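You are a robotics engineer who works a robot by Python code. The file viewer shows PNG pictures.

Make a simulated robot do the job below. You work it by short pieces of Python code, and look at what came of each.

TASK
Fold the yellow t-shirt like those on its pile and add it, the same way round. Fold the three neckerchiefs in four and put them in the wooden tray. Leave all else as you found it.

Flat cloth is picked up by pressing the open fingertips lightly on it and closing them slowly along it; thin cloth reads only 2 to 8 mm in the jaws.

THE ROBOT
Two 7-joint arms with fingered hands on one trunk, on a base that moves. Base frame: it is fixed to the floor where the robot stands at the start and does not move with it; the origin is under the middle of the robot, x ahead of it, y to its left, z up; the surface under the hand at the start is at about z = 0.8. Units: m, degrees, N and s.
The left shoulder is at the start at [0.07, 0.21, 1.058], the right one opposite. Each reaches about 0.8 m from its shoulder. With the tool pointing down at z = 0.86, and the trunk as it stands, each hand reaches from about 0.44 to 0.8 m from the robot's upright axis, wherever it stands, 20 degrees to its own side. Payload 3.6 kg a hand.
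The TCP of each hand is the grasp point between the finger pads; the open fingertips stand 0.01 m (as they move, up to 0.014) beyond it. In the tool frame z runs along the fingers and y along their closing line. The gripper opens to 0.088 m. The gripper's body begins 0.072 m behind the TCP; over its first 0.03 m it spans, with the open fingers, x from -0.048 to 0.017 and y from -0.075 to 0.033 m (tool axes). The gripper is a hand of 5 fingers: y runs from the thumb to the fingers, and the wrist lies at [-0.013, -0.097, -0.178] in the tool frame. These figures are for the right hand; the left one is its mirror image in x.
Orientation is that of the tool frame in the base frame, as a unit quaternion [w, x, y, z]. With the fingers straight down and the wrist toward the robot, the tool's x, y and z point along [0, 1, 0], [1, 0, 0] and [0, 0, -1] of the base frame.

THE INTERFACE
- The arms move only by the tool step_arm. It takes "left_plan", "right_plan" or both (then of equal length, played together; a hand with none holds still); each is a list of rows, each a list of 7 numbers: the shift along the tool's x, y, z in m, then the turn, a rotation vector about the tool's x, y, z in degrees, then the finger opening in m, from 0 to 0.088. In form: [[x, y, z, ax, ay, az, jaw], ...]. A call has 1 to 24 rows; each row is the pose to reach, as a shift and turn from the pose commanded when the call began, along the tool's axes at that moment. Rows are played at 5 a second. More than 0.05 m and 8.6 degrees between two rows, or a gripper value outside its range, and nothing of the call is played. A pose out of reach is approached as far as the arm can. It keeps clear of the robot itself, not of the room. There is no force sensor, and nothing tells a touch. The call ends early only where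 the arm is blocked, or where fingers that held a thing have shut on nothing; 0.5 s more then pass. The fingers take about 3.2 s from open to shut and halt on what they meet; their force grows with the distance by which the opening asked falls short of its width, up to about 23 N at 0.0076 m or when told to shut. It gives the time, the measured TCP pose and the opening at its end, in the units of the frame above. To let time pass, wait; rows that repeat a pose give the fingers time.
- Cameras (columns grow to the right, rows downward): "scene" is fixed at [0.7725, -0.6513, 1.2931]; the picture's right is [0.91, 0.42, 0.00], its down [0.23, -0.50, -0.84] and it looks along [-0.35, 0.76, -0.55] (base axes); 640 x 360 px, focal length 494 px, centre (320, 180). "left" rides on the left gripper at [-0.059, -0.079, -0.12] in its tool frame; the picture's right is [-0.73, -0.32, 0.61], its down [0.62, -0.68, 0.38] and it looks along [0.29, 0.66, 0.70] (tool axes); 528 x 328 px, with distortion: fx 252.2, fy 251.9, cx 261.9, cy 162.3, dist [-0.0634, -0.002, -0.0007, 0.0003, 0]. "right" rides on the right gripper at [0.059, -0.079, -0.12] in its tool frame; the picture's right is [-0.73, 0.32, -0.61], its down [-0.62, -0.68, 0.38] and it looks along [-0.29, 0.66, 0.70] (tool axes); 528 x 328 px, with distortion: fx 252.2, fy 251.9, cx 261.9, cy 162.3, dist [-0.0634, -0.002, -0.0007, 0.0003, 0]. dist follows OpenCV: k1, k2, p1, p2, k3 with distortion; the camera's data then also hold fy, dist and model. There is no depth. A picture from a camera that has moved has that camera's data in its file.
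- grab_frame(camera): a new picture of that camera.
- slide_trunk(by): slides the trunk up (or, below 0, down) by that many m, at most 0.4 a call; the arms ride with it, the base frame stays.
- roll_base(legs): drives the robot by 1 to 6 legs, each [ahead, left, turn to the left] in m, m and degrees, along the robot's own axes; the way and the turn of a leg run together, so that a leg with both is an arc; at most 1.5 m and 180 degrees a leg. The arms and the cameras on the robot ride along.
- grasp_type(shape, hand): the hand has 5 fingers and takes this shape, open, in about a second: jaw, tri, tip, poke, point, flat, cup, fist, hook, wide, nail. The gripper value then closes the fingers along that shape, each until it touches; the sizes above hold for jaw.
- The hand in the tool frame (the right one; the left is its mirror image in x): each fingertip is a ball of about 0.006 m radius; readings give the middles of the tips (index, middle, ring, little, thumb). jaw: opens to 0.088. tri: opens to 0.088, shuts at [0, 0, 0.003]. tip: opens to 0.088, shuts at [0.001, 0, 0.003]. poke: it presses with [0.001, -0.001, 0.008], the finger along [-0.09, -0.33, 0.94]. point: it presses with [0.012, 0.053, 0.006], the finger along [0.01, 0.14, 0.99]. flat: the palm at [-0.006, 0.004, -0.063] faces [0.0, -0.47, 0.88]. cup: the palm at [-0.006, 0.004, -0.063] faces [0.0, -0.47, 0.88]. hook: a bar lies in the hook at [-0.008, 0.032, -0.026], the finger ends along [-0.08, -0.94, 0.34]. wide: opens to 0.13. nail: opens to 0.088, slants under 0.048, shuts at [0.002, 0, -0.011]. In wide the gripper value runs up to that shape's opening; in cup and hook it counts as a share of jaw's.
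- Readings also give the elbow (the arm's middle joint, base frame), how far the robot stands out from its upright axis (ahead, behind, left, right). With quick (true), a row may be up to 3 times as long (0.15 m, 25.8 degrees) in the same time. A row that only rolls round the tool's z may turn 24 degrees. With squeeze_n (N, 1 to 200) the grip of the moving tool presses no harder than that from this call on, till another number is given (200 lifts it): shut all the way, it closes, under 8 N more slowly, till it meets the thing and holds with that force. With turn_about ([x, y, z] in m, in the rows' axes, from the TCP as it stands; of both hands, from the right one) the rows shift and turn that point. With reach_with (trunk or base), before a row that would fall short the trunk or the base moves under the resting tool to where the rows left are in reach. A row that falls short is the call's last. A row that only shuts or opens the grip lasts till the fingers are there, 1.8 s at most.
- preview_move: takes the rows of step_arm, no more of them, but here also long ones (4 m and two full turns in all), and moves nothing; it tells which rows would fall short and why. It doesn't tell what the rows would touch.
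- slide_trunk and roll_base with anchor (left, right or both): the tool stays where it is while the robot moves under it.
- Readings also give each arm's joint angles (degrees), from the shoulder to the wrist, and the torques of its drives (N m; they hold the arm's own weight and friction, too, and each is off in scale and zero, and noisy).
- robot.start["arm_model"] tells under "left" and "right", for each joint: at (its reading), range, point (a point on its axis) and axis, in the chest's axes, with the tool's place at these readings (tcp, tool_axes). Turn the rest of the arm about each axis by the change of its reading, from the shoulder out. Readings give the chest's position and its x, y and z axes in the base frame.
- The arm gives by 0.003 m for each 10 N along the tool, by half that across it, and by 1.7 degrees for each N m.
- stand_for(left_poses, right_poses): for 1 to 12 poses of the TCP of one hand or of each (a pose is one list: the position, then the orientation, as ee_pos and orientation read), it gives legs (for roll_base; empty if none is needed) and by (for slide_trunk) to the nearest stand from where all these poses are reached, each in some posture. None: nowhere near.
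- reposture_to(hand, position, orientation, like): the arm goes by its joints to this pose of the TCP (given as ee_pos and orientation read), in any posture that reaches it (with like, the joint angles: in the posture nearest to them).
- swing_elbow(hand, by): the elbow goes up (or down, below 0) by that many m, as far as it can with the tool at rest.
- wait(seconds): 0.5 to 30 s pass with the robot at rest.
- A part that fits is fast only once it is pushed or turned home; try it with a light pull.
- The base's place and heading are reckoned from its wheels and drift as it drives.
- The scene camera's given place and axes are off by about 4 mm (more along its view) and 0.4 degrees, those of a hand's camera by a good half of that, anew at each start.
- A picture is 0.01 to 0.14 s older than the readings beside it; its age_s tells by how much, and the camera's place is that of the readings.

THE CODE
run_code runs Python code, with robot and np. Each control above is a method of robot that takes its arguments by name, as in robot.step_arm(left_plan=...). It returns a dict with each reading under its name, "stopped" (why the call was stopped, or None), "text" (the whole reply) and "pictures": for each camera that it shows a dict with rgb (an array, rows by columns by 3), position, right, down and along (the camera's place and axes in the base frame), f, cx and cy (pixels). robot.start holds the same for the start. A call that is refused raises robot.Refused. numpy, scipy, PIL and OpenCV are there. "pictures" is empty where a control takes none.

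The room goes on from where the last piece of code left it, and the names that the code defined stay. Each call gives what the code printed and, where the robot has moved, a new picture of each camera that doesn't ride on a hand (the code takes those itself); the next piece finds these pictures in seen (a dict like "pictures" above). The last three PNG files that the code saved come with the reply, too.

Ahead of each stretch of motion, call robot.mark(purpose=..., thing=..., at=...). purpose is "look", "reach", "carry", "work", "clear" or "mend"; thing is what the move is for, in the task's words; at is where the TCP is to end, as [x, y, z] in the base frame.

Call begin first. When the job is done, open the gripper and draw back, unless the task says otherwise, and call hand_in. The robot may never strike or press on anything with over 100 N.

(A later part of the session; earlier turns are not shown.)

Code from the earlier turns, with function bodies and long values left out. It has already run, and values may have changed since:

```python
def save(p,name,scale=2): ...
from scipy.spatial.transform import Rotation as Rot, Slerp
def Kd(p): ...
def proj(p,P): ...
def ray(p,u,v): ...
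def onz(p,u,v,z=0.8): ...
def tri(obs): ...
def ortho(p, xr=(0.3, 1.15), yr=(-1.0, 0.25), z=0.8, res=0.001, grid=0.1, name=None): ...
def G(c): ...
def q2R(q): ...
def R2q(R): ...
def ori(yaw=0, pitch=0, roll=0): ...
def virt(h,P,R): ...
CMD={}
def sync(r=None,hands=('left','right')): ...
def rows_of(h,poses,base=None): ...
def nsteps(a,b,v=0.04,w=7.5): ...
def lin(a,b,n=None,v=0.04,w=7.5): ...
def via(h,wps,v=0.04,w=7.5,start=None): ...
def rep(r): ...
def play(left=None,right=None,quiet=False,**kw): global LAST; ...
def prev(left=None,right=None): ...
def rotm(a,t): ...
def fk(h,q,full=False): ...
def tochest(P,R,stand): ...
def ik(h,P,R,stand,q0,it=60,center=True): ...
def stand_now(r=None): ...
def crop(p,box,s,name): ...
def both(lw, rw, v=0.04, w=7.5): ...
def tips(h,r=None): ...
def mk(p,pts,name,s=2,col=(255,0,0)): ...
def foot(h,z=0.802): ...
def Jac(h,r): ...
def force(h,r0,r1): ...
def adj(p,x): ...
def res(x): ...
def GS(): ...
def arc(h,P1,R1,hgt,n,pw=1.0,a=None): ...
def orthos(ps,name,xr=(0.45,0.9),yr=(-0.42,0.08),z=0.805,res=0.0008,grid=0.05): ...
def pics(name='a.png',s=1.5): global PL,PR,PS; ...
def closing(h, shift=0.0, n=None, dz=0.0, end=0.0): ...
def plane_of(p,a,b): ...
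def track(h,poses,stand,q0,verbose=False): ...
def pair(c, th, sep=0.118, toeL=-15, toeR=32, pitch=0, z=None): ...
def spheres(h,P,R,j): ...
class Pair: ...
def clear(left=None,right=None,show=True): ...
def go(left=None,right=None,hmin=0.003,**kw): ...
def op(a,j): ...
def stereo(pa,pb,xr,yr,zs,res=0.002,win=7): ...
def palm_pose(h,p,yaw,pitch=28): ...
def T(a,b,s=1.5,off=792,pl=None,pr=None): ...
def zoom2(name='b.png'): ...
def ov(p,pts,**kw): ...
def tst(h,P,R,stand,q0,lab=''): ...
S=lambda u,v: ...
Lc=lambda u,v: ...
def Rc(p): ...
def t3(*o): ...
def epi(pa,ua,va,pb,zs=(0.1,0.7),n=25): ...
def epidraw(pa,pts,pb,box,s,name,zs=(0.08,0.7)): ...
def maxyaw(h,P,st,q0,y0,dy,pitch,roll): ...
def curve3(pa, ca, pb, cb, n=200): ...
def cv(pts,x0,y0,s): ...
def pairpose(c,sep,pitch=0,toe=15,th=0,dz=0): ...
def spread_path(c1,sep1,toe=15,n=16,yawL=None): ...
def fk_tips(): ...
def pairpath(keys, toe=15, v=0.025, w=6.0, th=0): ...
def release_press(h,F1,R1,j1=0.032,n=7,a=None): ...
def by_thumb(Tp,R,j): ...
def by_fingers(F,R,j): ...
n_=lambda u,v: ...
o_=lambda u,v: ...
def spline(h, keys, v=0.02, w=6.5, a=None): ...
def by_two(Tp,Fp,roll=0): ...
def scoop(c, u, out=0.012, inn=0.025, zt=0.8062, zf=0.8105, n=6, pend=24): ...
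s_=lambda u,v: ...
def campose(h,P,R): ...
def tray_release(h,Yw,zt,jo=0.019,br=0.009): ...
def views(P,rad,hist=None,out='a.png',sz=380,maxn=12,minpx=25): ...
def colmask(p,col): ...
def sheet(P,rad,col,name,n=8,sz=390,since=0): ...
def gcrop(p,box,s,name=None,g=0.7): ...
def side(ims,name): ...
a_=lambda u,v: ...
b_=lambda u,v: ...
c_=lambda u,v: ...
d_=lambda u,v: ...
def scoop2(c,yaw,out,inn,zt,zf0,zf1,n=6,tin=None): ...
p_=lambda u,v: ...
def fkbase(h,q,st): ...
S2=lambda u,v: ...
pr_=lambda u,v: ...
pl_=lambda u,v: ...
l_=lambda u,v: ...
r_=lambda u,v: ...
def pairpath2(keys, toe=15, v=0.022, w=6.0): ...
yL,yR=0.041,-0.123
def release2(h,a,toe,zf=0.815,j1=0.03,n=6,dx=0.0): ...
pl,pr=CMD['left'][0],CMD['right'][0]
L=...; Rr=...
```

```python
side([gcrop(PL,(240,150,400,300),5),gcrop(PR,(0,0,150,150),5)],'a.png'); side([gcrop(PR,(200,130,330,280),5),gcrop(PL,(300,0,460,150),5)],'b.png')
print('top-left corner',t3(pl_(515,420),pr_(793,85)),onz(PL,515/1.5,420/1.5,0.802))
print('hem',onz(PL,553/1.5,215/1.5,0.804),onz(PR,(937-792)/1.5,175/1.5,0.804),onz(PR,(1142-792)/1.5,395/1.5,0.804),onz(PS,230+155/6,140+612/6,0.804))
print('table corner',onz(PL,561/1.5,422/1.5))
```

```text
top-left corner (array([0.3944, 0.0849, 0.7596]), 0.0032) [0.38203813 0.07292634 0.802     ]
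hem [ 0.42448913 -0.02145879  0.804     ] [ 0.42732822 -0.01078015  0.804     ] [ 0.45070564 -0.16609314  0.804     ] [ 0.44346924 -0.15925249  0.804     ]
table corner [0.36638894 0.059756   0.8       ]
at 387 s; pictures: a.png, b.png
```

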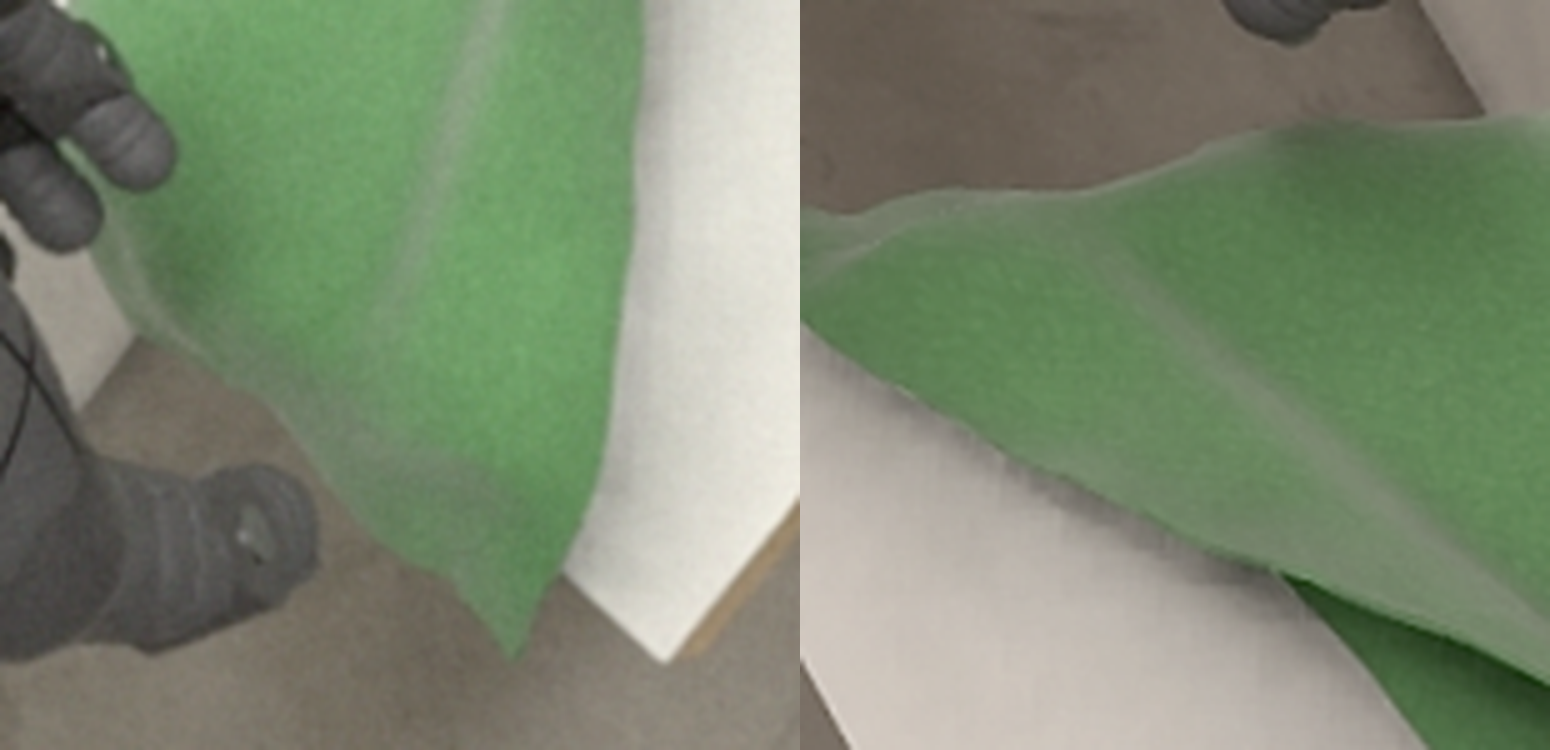

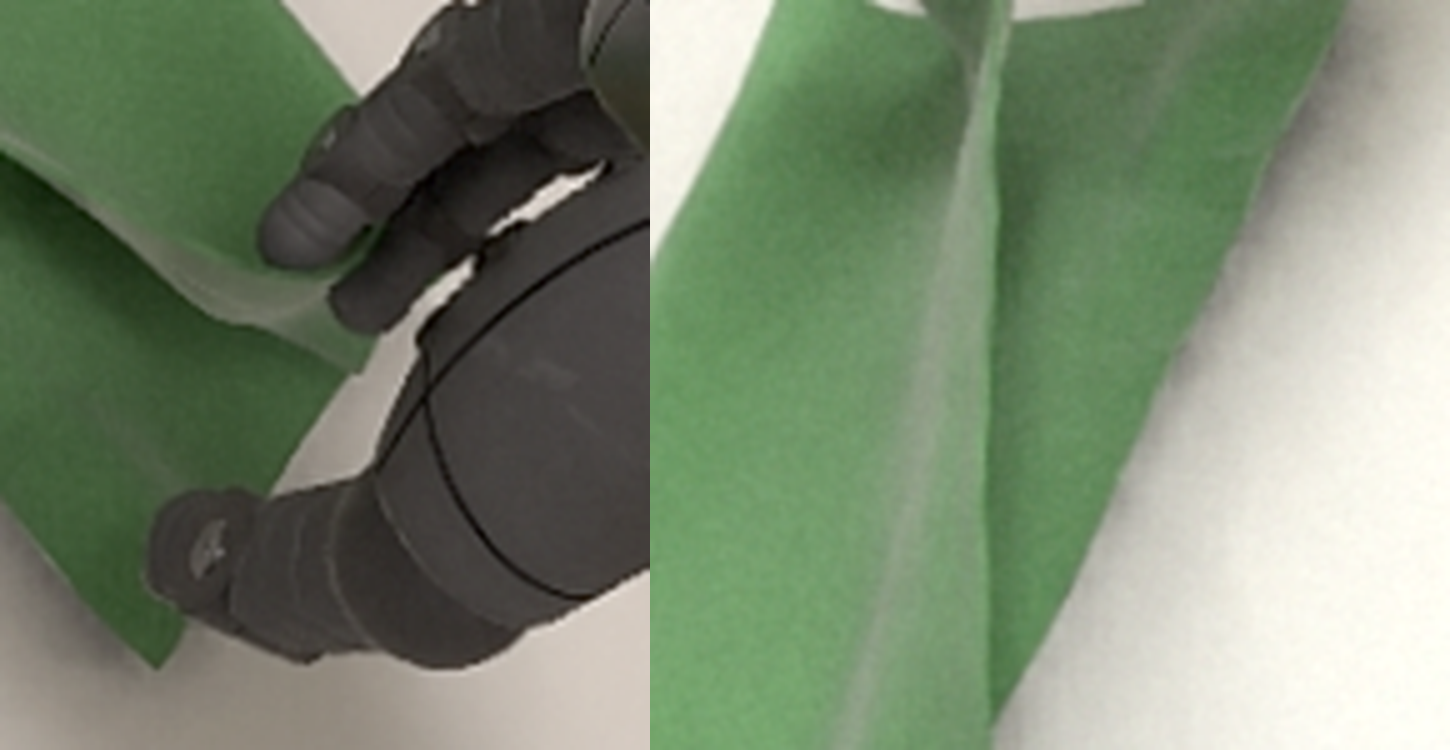

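```python
sA=lambda u,v:(PS,)+cv([(u,v)],230,140,6)[0]; rA=lambda u,v:(PR,)+cv([(u,v)],200,130,5)[0]; lA=lambda u,v:(PL,)+cv([(u-650,v)],300,0,5)[0]
print('tip',t3(sA(447,342),rA(372,228)))
print('kink',t3(sA(412,630),rA(360,375)))
print(tips('right').round(3))
d=ray(*sA(447,342))
for z in (0.82,0.83,0.84,0.85,0.86,0.87,0.88): 
    X_=onz(*sA(447,342),z); print(X_.round(3),((proj(PR,X_)[0]-[200,130])*5).round(),proj(PL,X_)[0].round())
eS=[sA(*p)[1:] for p in [(340,430),(375,520),(412,610)]]
eR=[rA(*p)[1:] for p in [(0,145),(100,215),(200,310),(280,340),(360,375)]]
for o in curve3(PS,eS,PR,eR): print(o)
gcrop(PS,(265,175,335,265),12,'a.png')
```

```text
tip (array([ 0.4949, -0.1125,  0.8695]), 0.0088)
kink (array([ 0.5101, -0.1481,  0.8141]), 0.0008)
[[ 0.474 -0.113  0.866]
 [ 0.478 -0.126  0.867]
 [ 0.484 -0.139  0.869]
 [ 0.491 -0.15   0.879]
 [ 0.433 -0.134  0.873]]
[ 0.466 -0.038  0.82 ] [-170.  -56.] [332.  99.]
[ 0.472 -0.051  0.83 ] [-70. -27.] [330.  78.]
[ 0.479 -0.064  0.84 ] [35.  3.] [328.  55.]
[ 0.486 -0.077  0.85 ] [143.  33.] [326.  32.]
[ 0.492 -0.09   0.86 ] [254.  65.] [324.   9.]
[ 0.499 -0.103  0.87 ] [370.  98.] [321. -15.]
[ 0.505 -0.116  0.88 ] [488. 132.] [319. -39.]
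(array([ 0.4721, -0.112 ,  0.8402]), 0.0, 90)
(array([ 0.485 , -0.118 ,  0.8195]), 0.0001, 97)
(array([ 0.4997, -0.1264,  0.801 ]), 0.0, 115)
at 387 s; pictures: a.png
```

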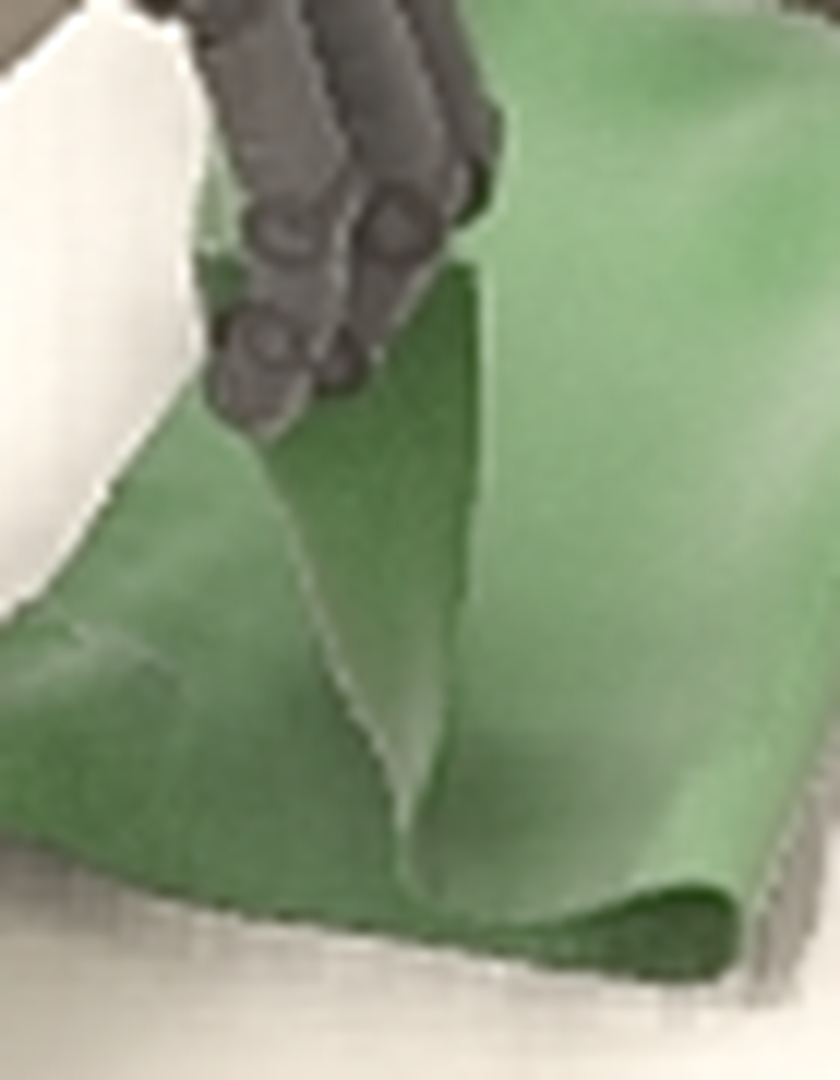

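```python
robot.mark(purpose='mend',thing='green neckerchief, first fold',at=[0.41,0.03,0.82])
L,Rr=both([((0.39,0.04,0.848),ori(-25,20),0.03)],[((0.49,-0.112,0.917),ori(22,-5),0.034)],v=0.014,w=6.5)
r=go(L,Rr); pics('c.png'); gcrop(PS,(230,110,400,290),5,'b.png'); orthos([PS,PL,PR],'a.png',(0.36,0.60),(-0.22,0.12),0.805,0.0007,0.05)
```

```text
clear: hands 0.083 (row 0) poles 0.245 (row 0) wall 0.424
left [0.3903 0.041  0.8483] err [0.3 1.  0.3] ang 0.2 jaw 0.0308 elbow [0.224, 0.393, 1.073] q [68.2, 52.8, -108.0, 134.1, -5.5, -60.0, 88.6]
right [ 0.4909 -0.1111  0.9174] err [0.9 0.9 0.4] ang 0.2 jaw 0.0339 elbow [0.296, -0.405, 1.191] q [99.3, 34.1, -111.4, 106.7, 63.4, -53.6, 62.2]
t 388.6 stopped None base [-0.04, -0.0422, -0.4] chest [-0.0352, -0.0422, 1.158]
at 389 s; pictures: scene, c.png, b.png, a.png
```

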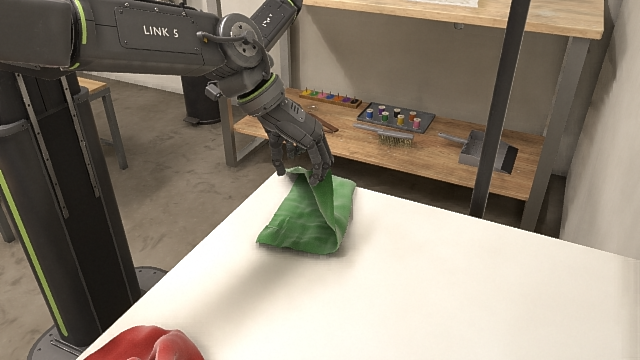

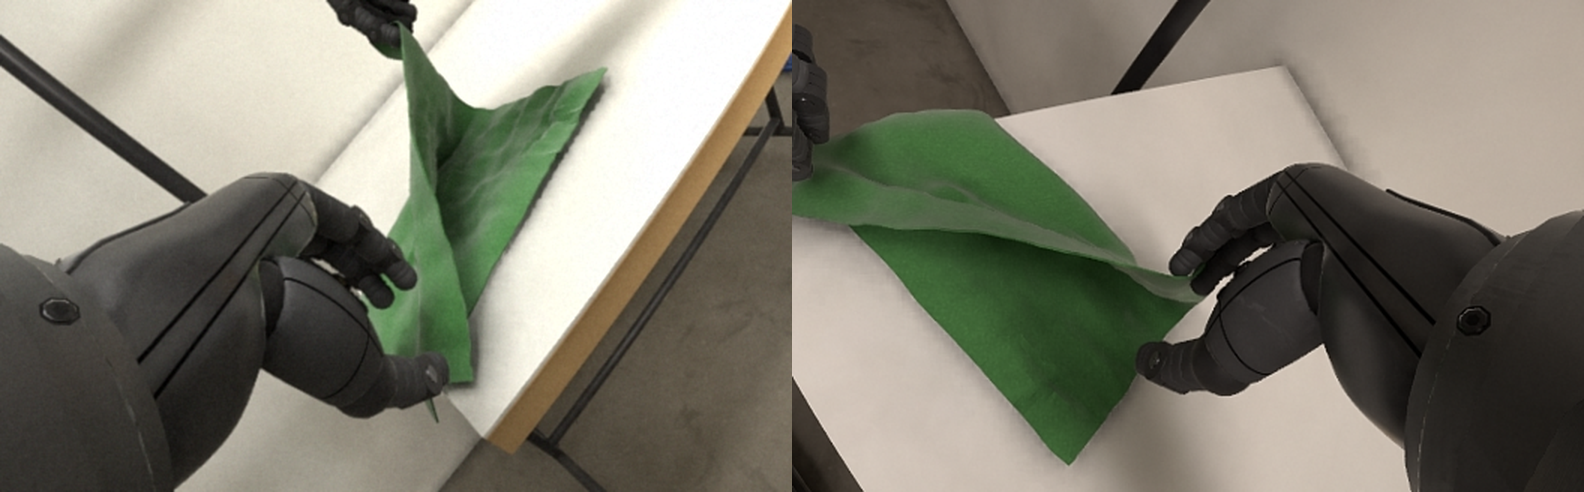

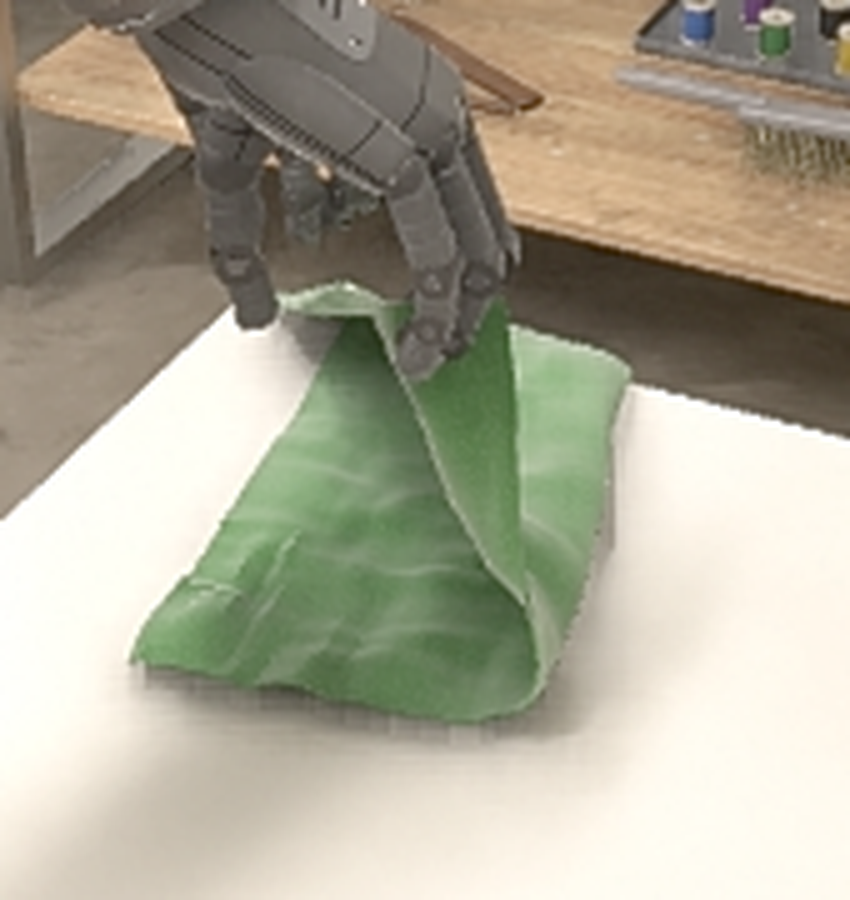

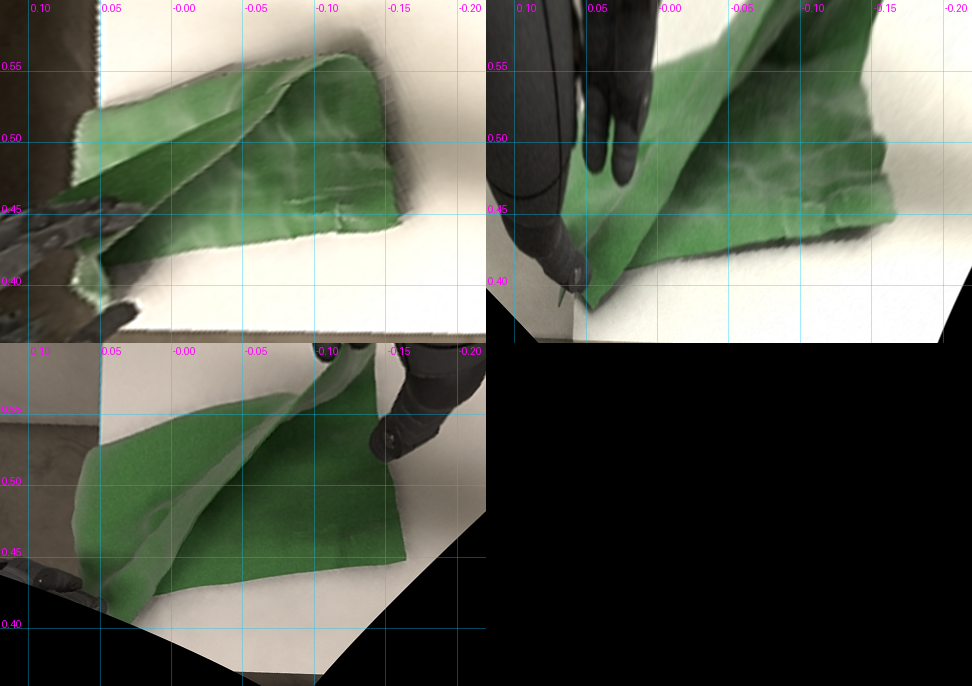

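```python
side([gcrop(PL,(250,100,360,290),4.5),gcrop(PR,(0,90,200,200),5)],'a.png')
eL=[pl_(*p)[1:] for p in [(472,381),(470,340),(467,310),(455,270),(440,225),(432,195),(413,150),(405,70)]]
eR=[pr_(*p)[1:] for p in [(792,218),(850,226),(930,228),(1000,235),(1060,250),(1110,265),(1150,285),(1185,300)]]
for o in curve3(PL,eL,PR,eR): print(o)
sB=lambda u,v:(PS,)+cv([(u,v)],230,110,5)[0]
print('B',t3(pl_(472,381),sB(283,305)),onz(*pl_(472,381),0.803))
```

```text
(array([0.4042, 0.0435, 0.7793]), 0.0048, 0)
(array([0.4034, 0.0305, 0.8005]), 0.0015, 0)
(array([0.4065, 0.0213, 0.812 ]), 0.0, 5)
(array([0.4144, 0.0093, 0.8265]), 0.0, 17)
(array([ 0.4185, -0.0025,  0.8466]), 0.0, 25)
(array([ 0.457 , -0.0216,  0.8414]), 0.0, 65)
(array([ 0.4437, -0.0273,  0.8726]), 0.0, 58)
(array([ 0.488 , -0.0748,  0.8945]), 0.0, 134)
B (array([0.3857, 0.0464, 0.8033]), 0.0005) [0.38549816 0.04606337 0.803     ]
at 389 s; pictures: a.png
```

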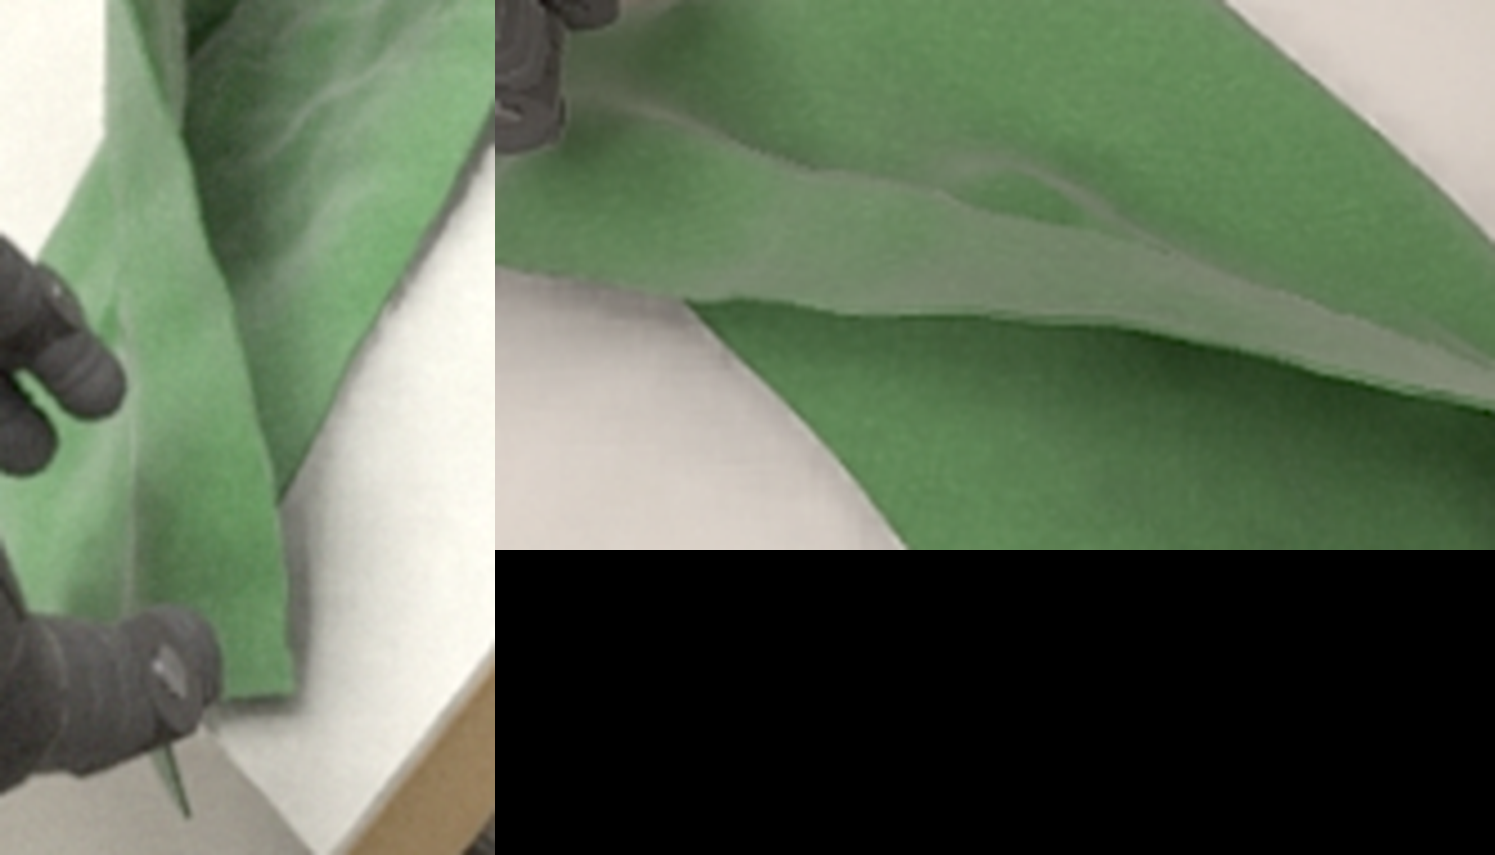

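```python
sc=scoop2((0.4155,0.009),0,0.014,0.024,0.8135,0.834,0.8195)
for p,R,j in sc: print(p.round(4),np.degrees(np.arcsin(R.apply([0,1,0])[2])).round(1),round(j,4))
ap=via('left',[(sc[0][0]+[-0.008,0.002,0.008],sc[0][1],sc[0][2],0.02),(sc[0][0],None,None,0.008)],w=6.5)
print(prev(ap+sc[1:],None)['text'][:0])
r=go(ap,None); pics('c.png'); side([gcrop(PL,(220,130,380,290),4.5),gcrop(PR,(0,70,160,200),5)],'a.png')
```

```text
[0.4189 0.009  0.8267] 28.3 0.0307
[0.4211 0.009  0.8259] 29.7 0.0261
[0.4233 0.009  0.8249] 30.4 0.0211
[0.4256 0.009  0.8236] 30.8 0.016
[0.4278 0.009  0.8223] 30.9 0.0108
[0.4301 0.009  0.8209] 30.4 0.0054
[0.4324 0.009  0.8194] 28.7 0.0
every row is in reach
left fingertips at the last pose, as now bent (base frame): [[0.453, 0.005, 0.827], [0.453, 0.019, 0.827], [0.452, 0.033, 0.83], [0.448, 0.046, 0.839], [0.415, 0.01, 0.807]]

clear: hands 0.117 (row 6) poles 0.256 (row 0) wall 0.424
left [0.4189 0.0096 0.8269] err [-0.   0.6  0.2] ang 0.2 jaw 0.0308 elbow [0.128, 0.285, 0.889] q [16.3, 27.4, -60.0, 122.6, -31.4, -77.2, 67.1]
right [ 0.4902 -0.1114  0.9172] err [0.2 0.6 0.2] ang 0.2 jaw 0.0339 elbow [0.296, -0.404, 1.194] q [100.1, 33.9, -112.3, 106.8, 63.7, -53.1, 62.6]
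t 390.7 stopped None base [-0.04, -0.0422, -0.4] chest [-0.0356, -0.0428, 1.1571]
at 391 s; pictures: scene, c.png, a.png
```

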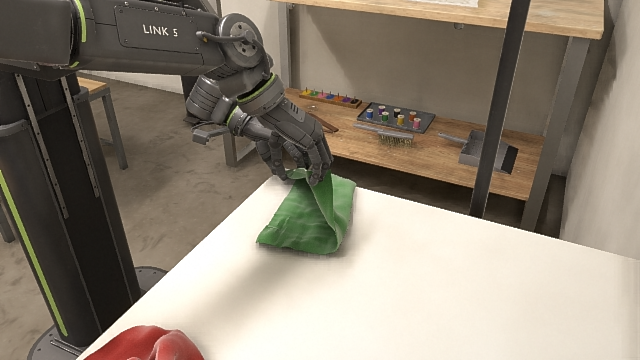

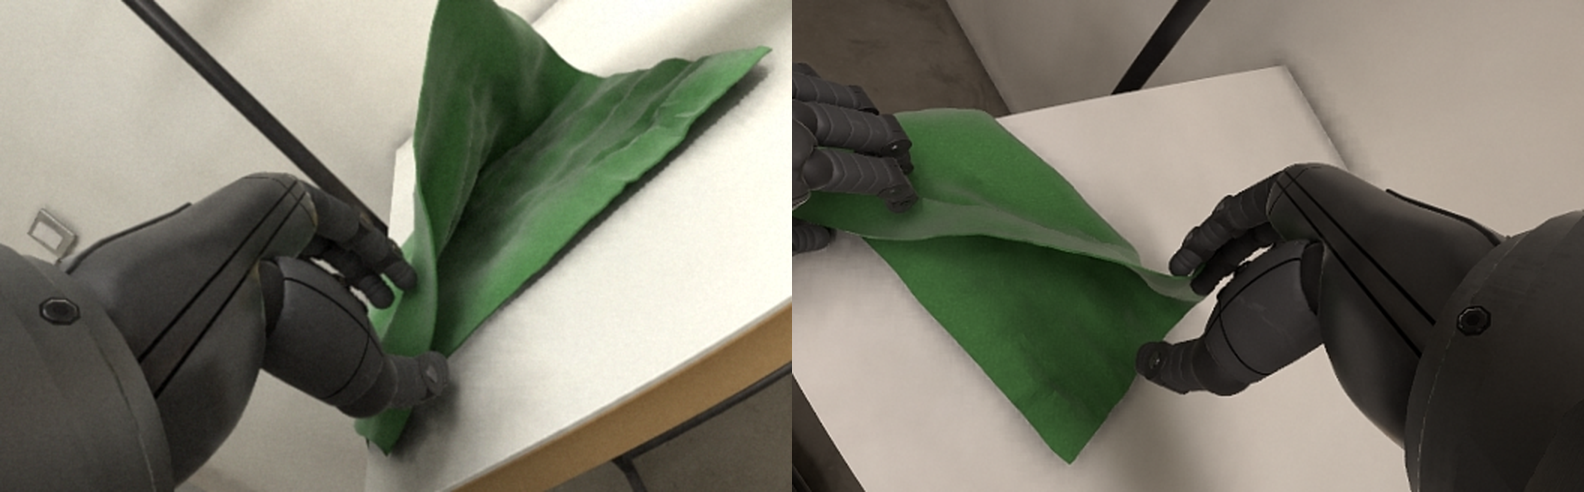

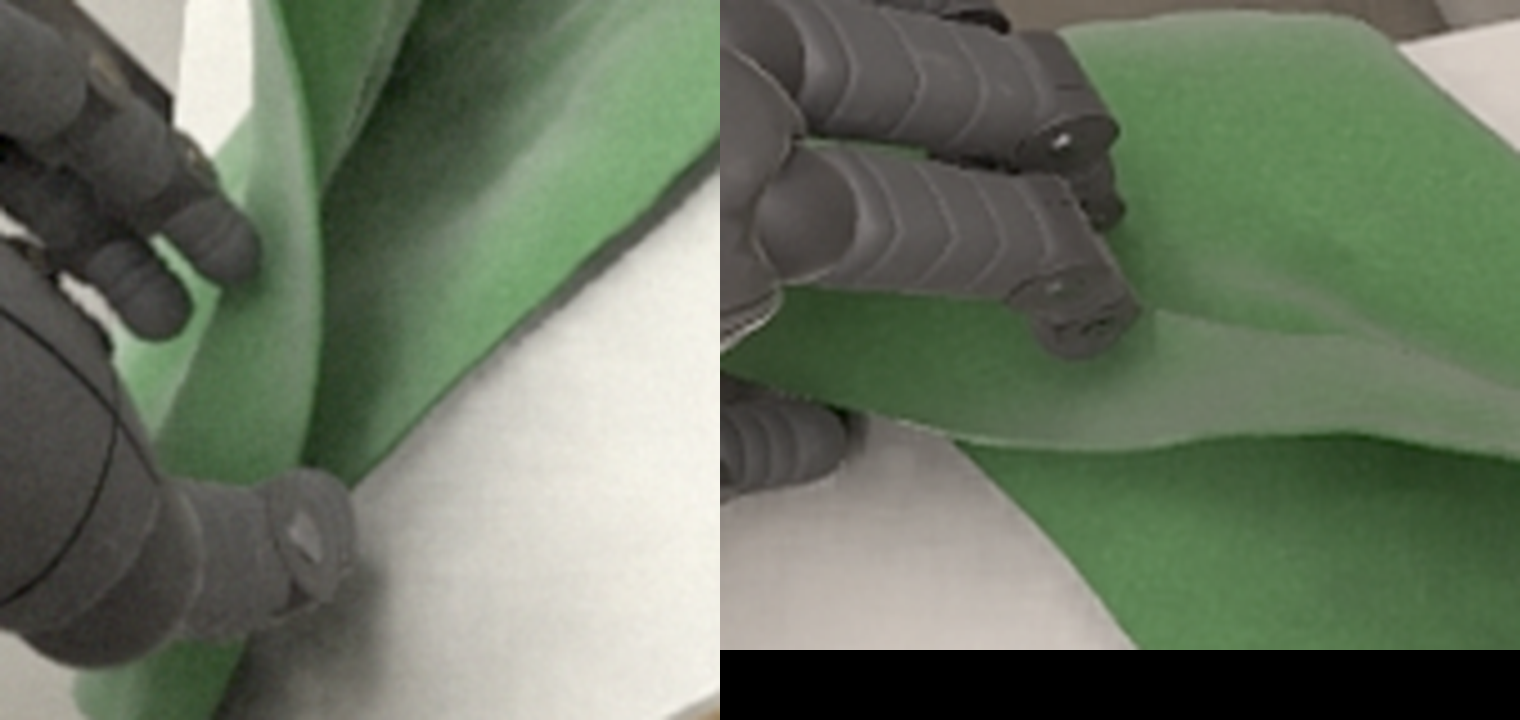

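```python
g=sc[-1][0]
r=go(sc[1:]+[sc[-1]],None,quiet=True); print(r['left_grip_width'])
L=spline('left',[(g,(0,28.7,0),0),((0.455,0.012,0.853),(-3,25,0),0),((0.50,0.018,0.888),(-6,18,0),0),((0.535,0.025,0.897),(-6,14,0),0)],v=0.018)
Rr=lin(CMD['right'],(np.array([0.52,-0.122,0.917]),ori(24,0),0.034),n=len(L))
r=go(L,Rr); pics('c.png'); gcrop(PS,(230,90,420,290),4.5,'b.png'); orthos([PS,PL,PR],'a.png',(0.36,0.60),(-0.22,0.12),0.805,0.0007,0.05)
```

```text
clear: hands 0.114 (row 5) poles 0.256 (row 0) wall 0.424
!!! time_s: 393.5
left_ee_pos: [0.433, 0.0103, 0.8186]
left_orientation: [0.177, 0.685, 0.684, 0.176]
left_grip_width: 0.0
left_shape: jaw
left_fingertips: [[-0.0053, 0.0037, 0.0037], [0.0101, -0.0008, 0.0027], [0.0233, -0.001, 0.0007], [0.0361, -0.0004, -0.0101], [0.0015, 0.007, -0.0001]]
left_joint angles: [10.4, 23.0, -52.0, 119.2, -33.4, -70.3, 61.5]
left_joint torques: [6.13, 1.55, 2.58, 3.91, -0.58, 0.58, -0.17]
left_elbow: [0.104, 0.265, 0.874]
right_ee_pos: [0.4904, -0.1114, 0.9173]
right_orientation: [-0.025, 0.56, 0.827, -0.036]
right_grip_width: 0.0336
right_shape: jaw
right_fingertips: [[0.0045, 0.0221, 0.0031], [-0.0089, 0.0228, 0.003], [-0.0234, 0.024, 0.001], [-0.0355, 0.0253, -0.0097], [-0.0006, -0.0226, 0.003]]
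right_joint angles: [100.1, 33.9, -112.4, 106.8, 63.7, -53.0, 62.7]
right_joint torques: [13.42, -0.07, 6.03, -0.47, -0.24, 0.25, -0.11]
right_elbow: [0.296, -0.404, 1.194]
left joints allow a turn about the tool's z of: [220.0, -40.0]
trunk travel left (down, up): [-0.693, 0.247]
robot x, y, heading: [-0.04, -0.0422, -0.4]
stands out: [0.59, 0.27, 0.38, 0.43]
chest position: [-0.0356, -0.0428, 1.1573]
chest axes: [[1.0, -0.0078, -0.0025], [0.0078, 1.0, 0.0002], [0.0025, -0.0002, 1.0]]
stopped in row 7 (left hand): the held thing left the tool; the commanded pose is now the measured one
0.0
clear: hands 0.037 (row 9) poles 0.159 (row 9) wall 0.396
!!! time_s: 394.6
left_ee_pos: [0.4421, 0.0114, 0.8351]
left_orientation: [0.171, 0.696, 0.678, 0.163]
left_grip_width: 0.0
left_shape: jaw
left_fingertips: [[-0.0061, 0.0009, 0.0039], [0.0091, 0.0, 0.0044], [0.0233, -0.001, 0.0007], [0.0361, -0.0004, -0.0101], [0.0011, 0.0112, -0.0014]]
left_joint angles: [13.0, 23.3, -50.4, 120.9, -27.2, -71.8, 57.5]
left_joint torques: [6.75, 0.89, 2.98, 3.2, -0.49, 0.72, -0.2]
left_elbow: [0.117, 0.267, 0.878]
right_ee_pos: [0.4955, -0.113, 0.9171]
right_orientation: [-0.023, 0.557, 0.83, -0.031]
right_grip_width: 0.0336
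right_shape: jaw
right_fingertips: [[0.0045, 0.0221, 0.0031], [-0.0089, 0.0228, 0.003], [-0.0234, 0.024, 0.001], [-0.0355, 0.0253, -0.0097], [-0.0006, -0.0226, 0.003]]
right_joint angles: [99.9, 34.1, -112.3, 106.0, 63.5, -52.1, 61.5]
right_joint torques: [13.12, 0.28, 5.99, -0.31, -0.31, 0.3, -0.15]
right_elbow: [0.296, -0.405, 1.193]
left joints allow a turn about the tool's z of: [210.0, -40.0]
right joints allow a turn about the tool's z of: [100.0, -100.0]
trunk travel left (down, up): [-0.693, 0.247]
robot x, y, heading: [-0.04, -0.0422, -0.4]
stands out: [0.59, 0.27, 0.38, 0.43]
chest position: [-0.0355, -0.0428, 1.1573]
chest axes: [[1.0, -0.0078, -0.0026], [0.0078, 1.0, 0.0002], [0.0026, -0.0002, 1.0]]
stopped in row 2 (left hand): the held thing left the tool; the commanded pose is now the measured one
left [0.4421 0.0114 0.8351] err [-92.9 -13.6 -61.9] ang 14.1 jaw 0.0 elbow [0.117, 0.267, 0.878] q [13.0, 23.3, -50.4, 120.9, -27.2, -71.8, 57.5]
right [ 0.4955 -0.113   0.9171] err [-24.5   9.    0.1] ang 4.7 jaw 0.0336 elbow [0.296, -0.405, 1.193] q [99.9, 34.1, -112.3, 106.0, 63.5, -52.1, 61.5]
t 394.6 stopped stopped in row 2 (left hand): the held thing left the tool; the commanded pose is now the measured one base [-0.04, -0.0422, -0.4] chest [-0.0355, -0.0428, 1.1573]
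at 395 s; pictures: scene, c.png, b.png, a.png
```

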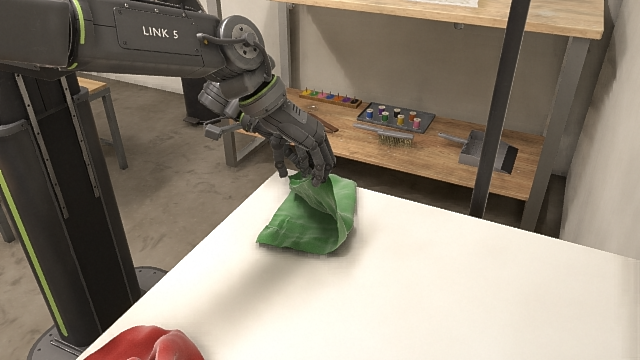

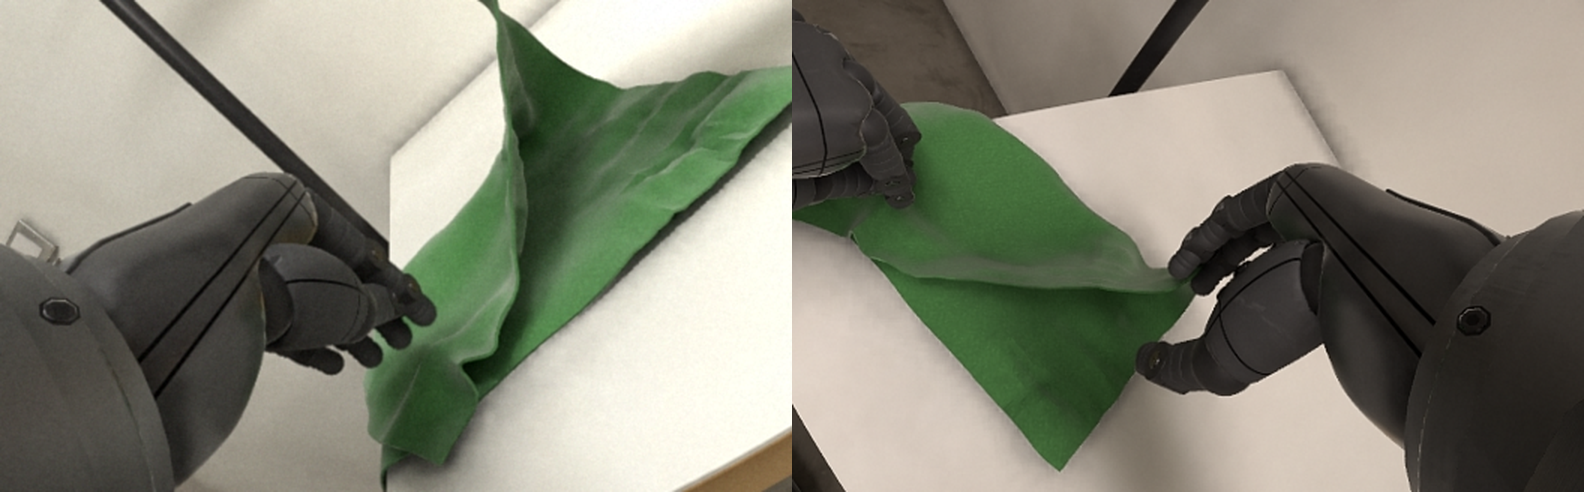

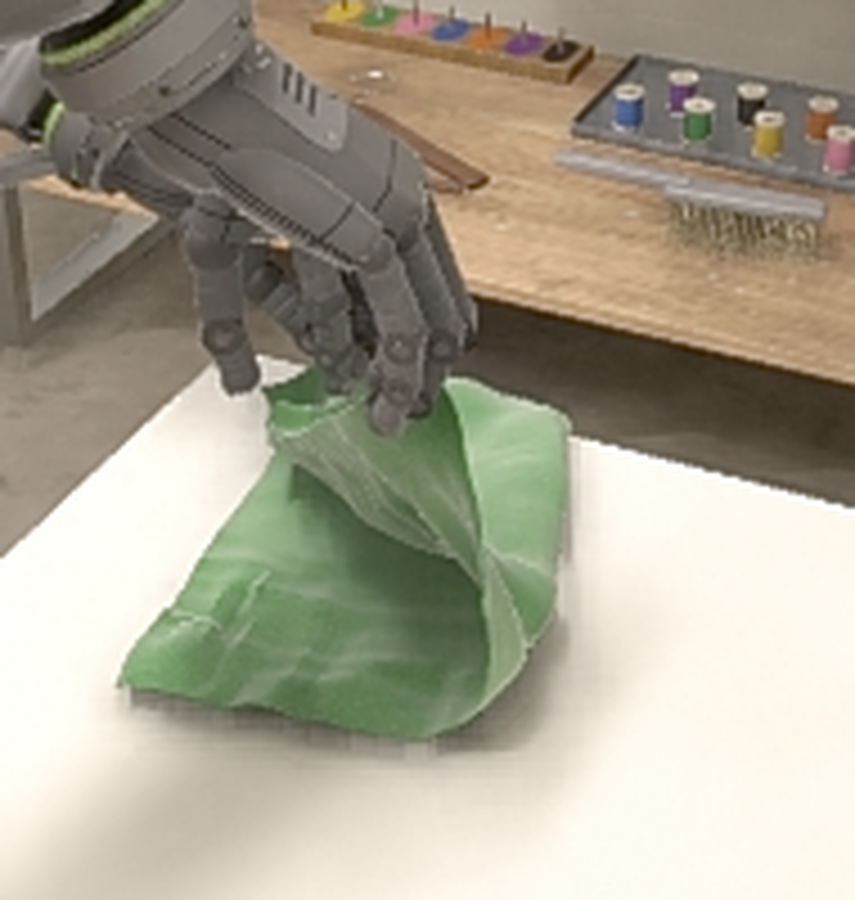

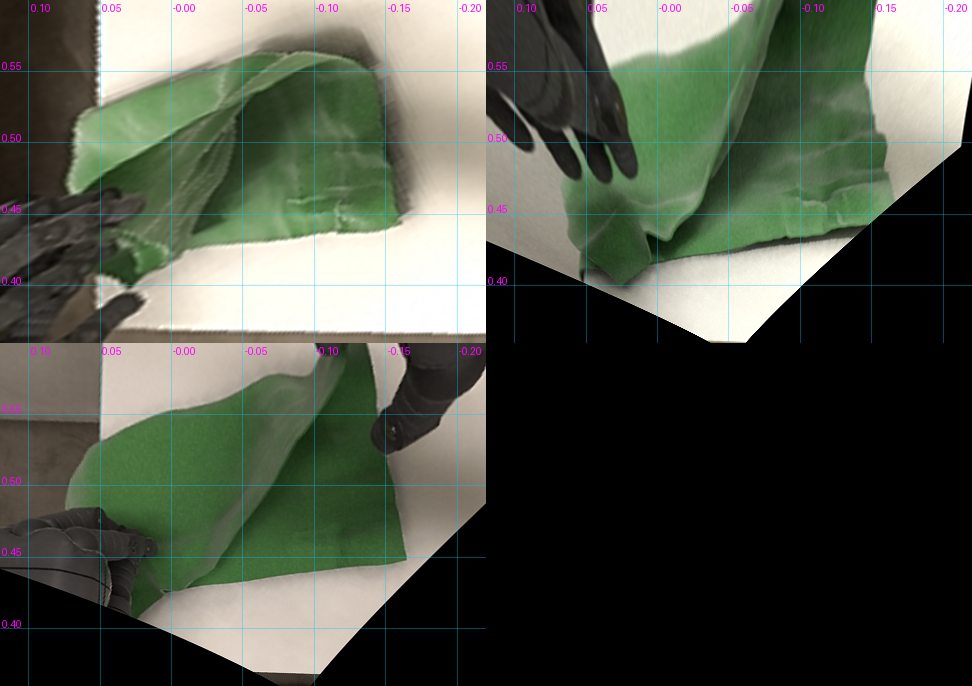

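```python
sync()
print(CMD)
pics('a.png')
print(tips('left')); print(tips('right'))
save(PS['rgb'],'s.png') if False else None
import inspect
```

```text
{'left': (array([0.4421, 0.0114, 0.8351]), Rotation.from_matrix(array([[ 0.02740647,  0.88810993,  0.45881329],
                            [ 0.99961197, -0.02206199, -0.01700553],
                            [-0.00498045,  0.45910132, -0.88836995]])), 0.0), 'right': (array([ 0.4955, -0.113 ,  0.9171]), Rotation.from_matrix(array([[-0.37884092,  0.92260446, -0.07266757],
                            [ 0.92545463,  0.37797747, -0.0258215 ],
                            [ 0.00364367, -0.07703278, -0.9970219 ]])), np.float64(0.034))}
[[0.44452149 0.00521619 0.83207893]
 [0.44436818 0.02042164 0.83114585]
 [0.44217163 0.03470112 0.833903  ]
 [0.43810012 0.04766657 0.8437091 ]
 [0.45143464 0.01227629 0.84148017]]
[[ 0.5139595  -0.1005622   0.9123232 ]
 [ 0.51968906 -0.11269612  0.91232016]
 [ 0.52643472 -0.12561     0.91416893]
 [ 0.53299562 -0.13604034  0.92469283]
 [ 0.47465844 -0.12217503  0.91584769]]
at 397 s; pictures: a.png
```

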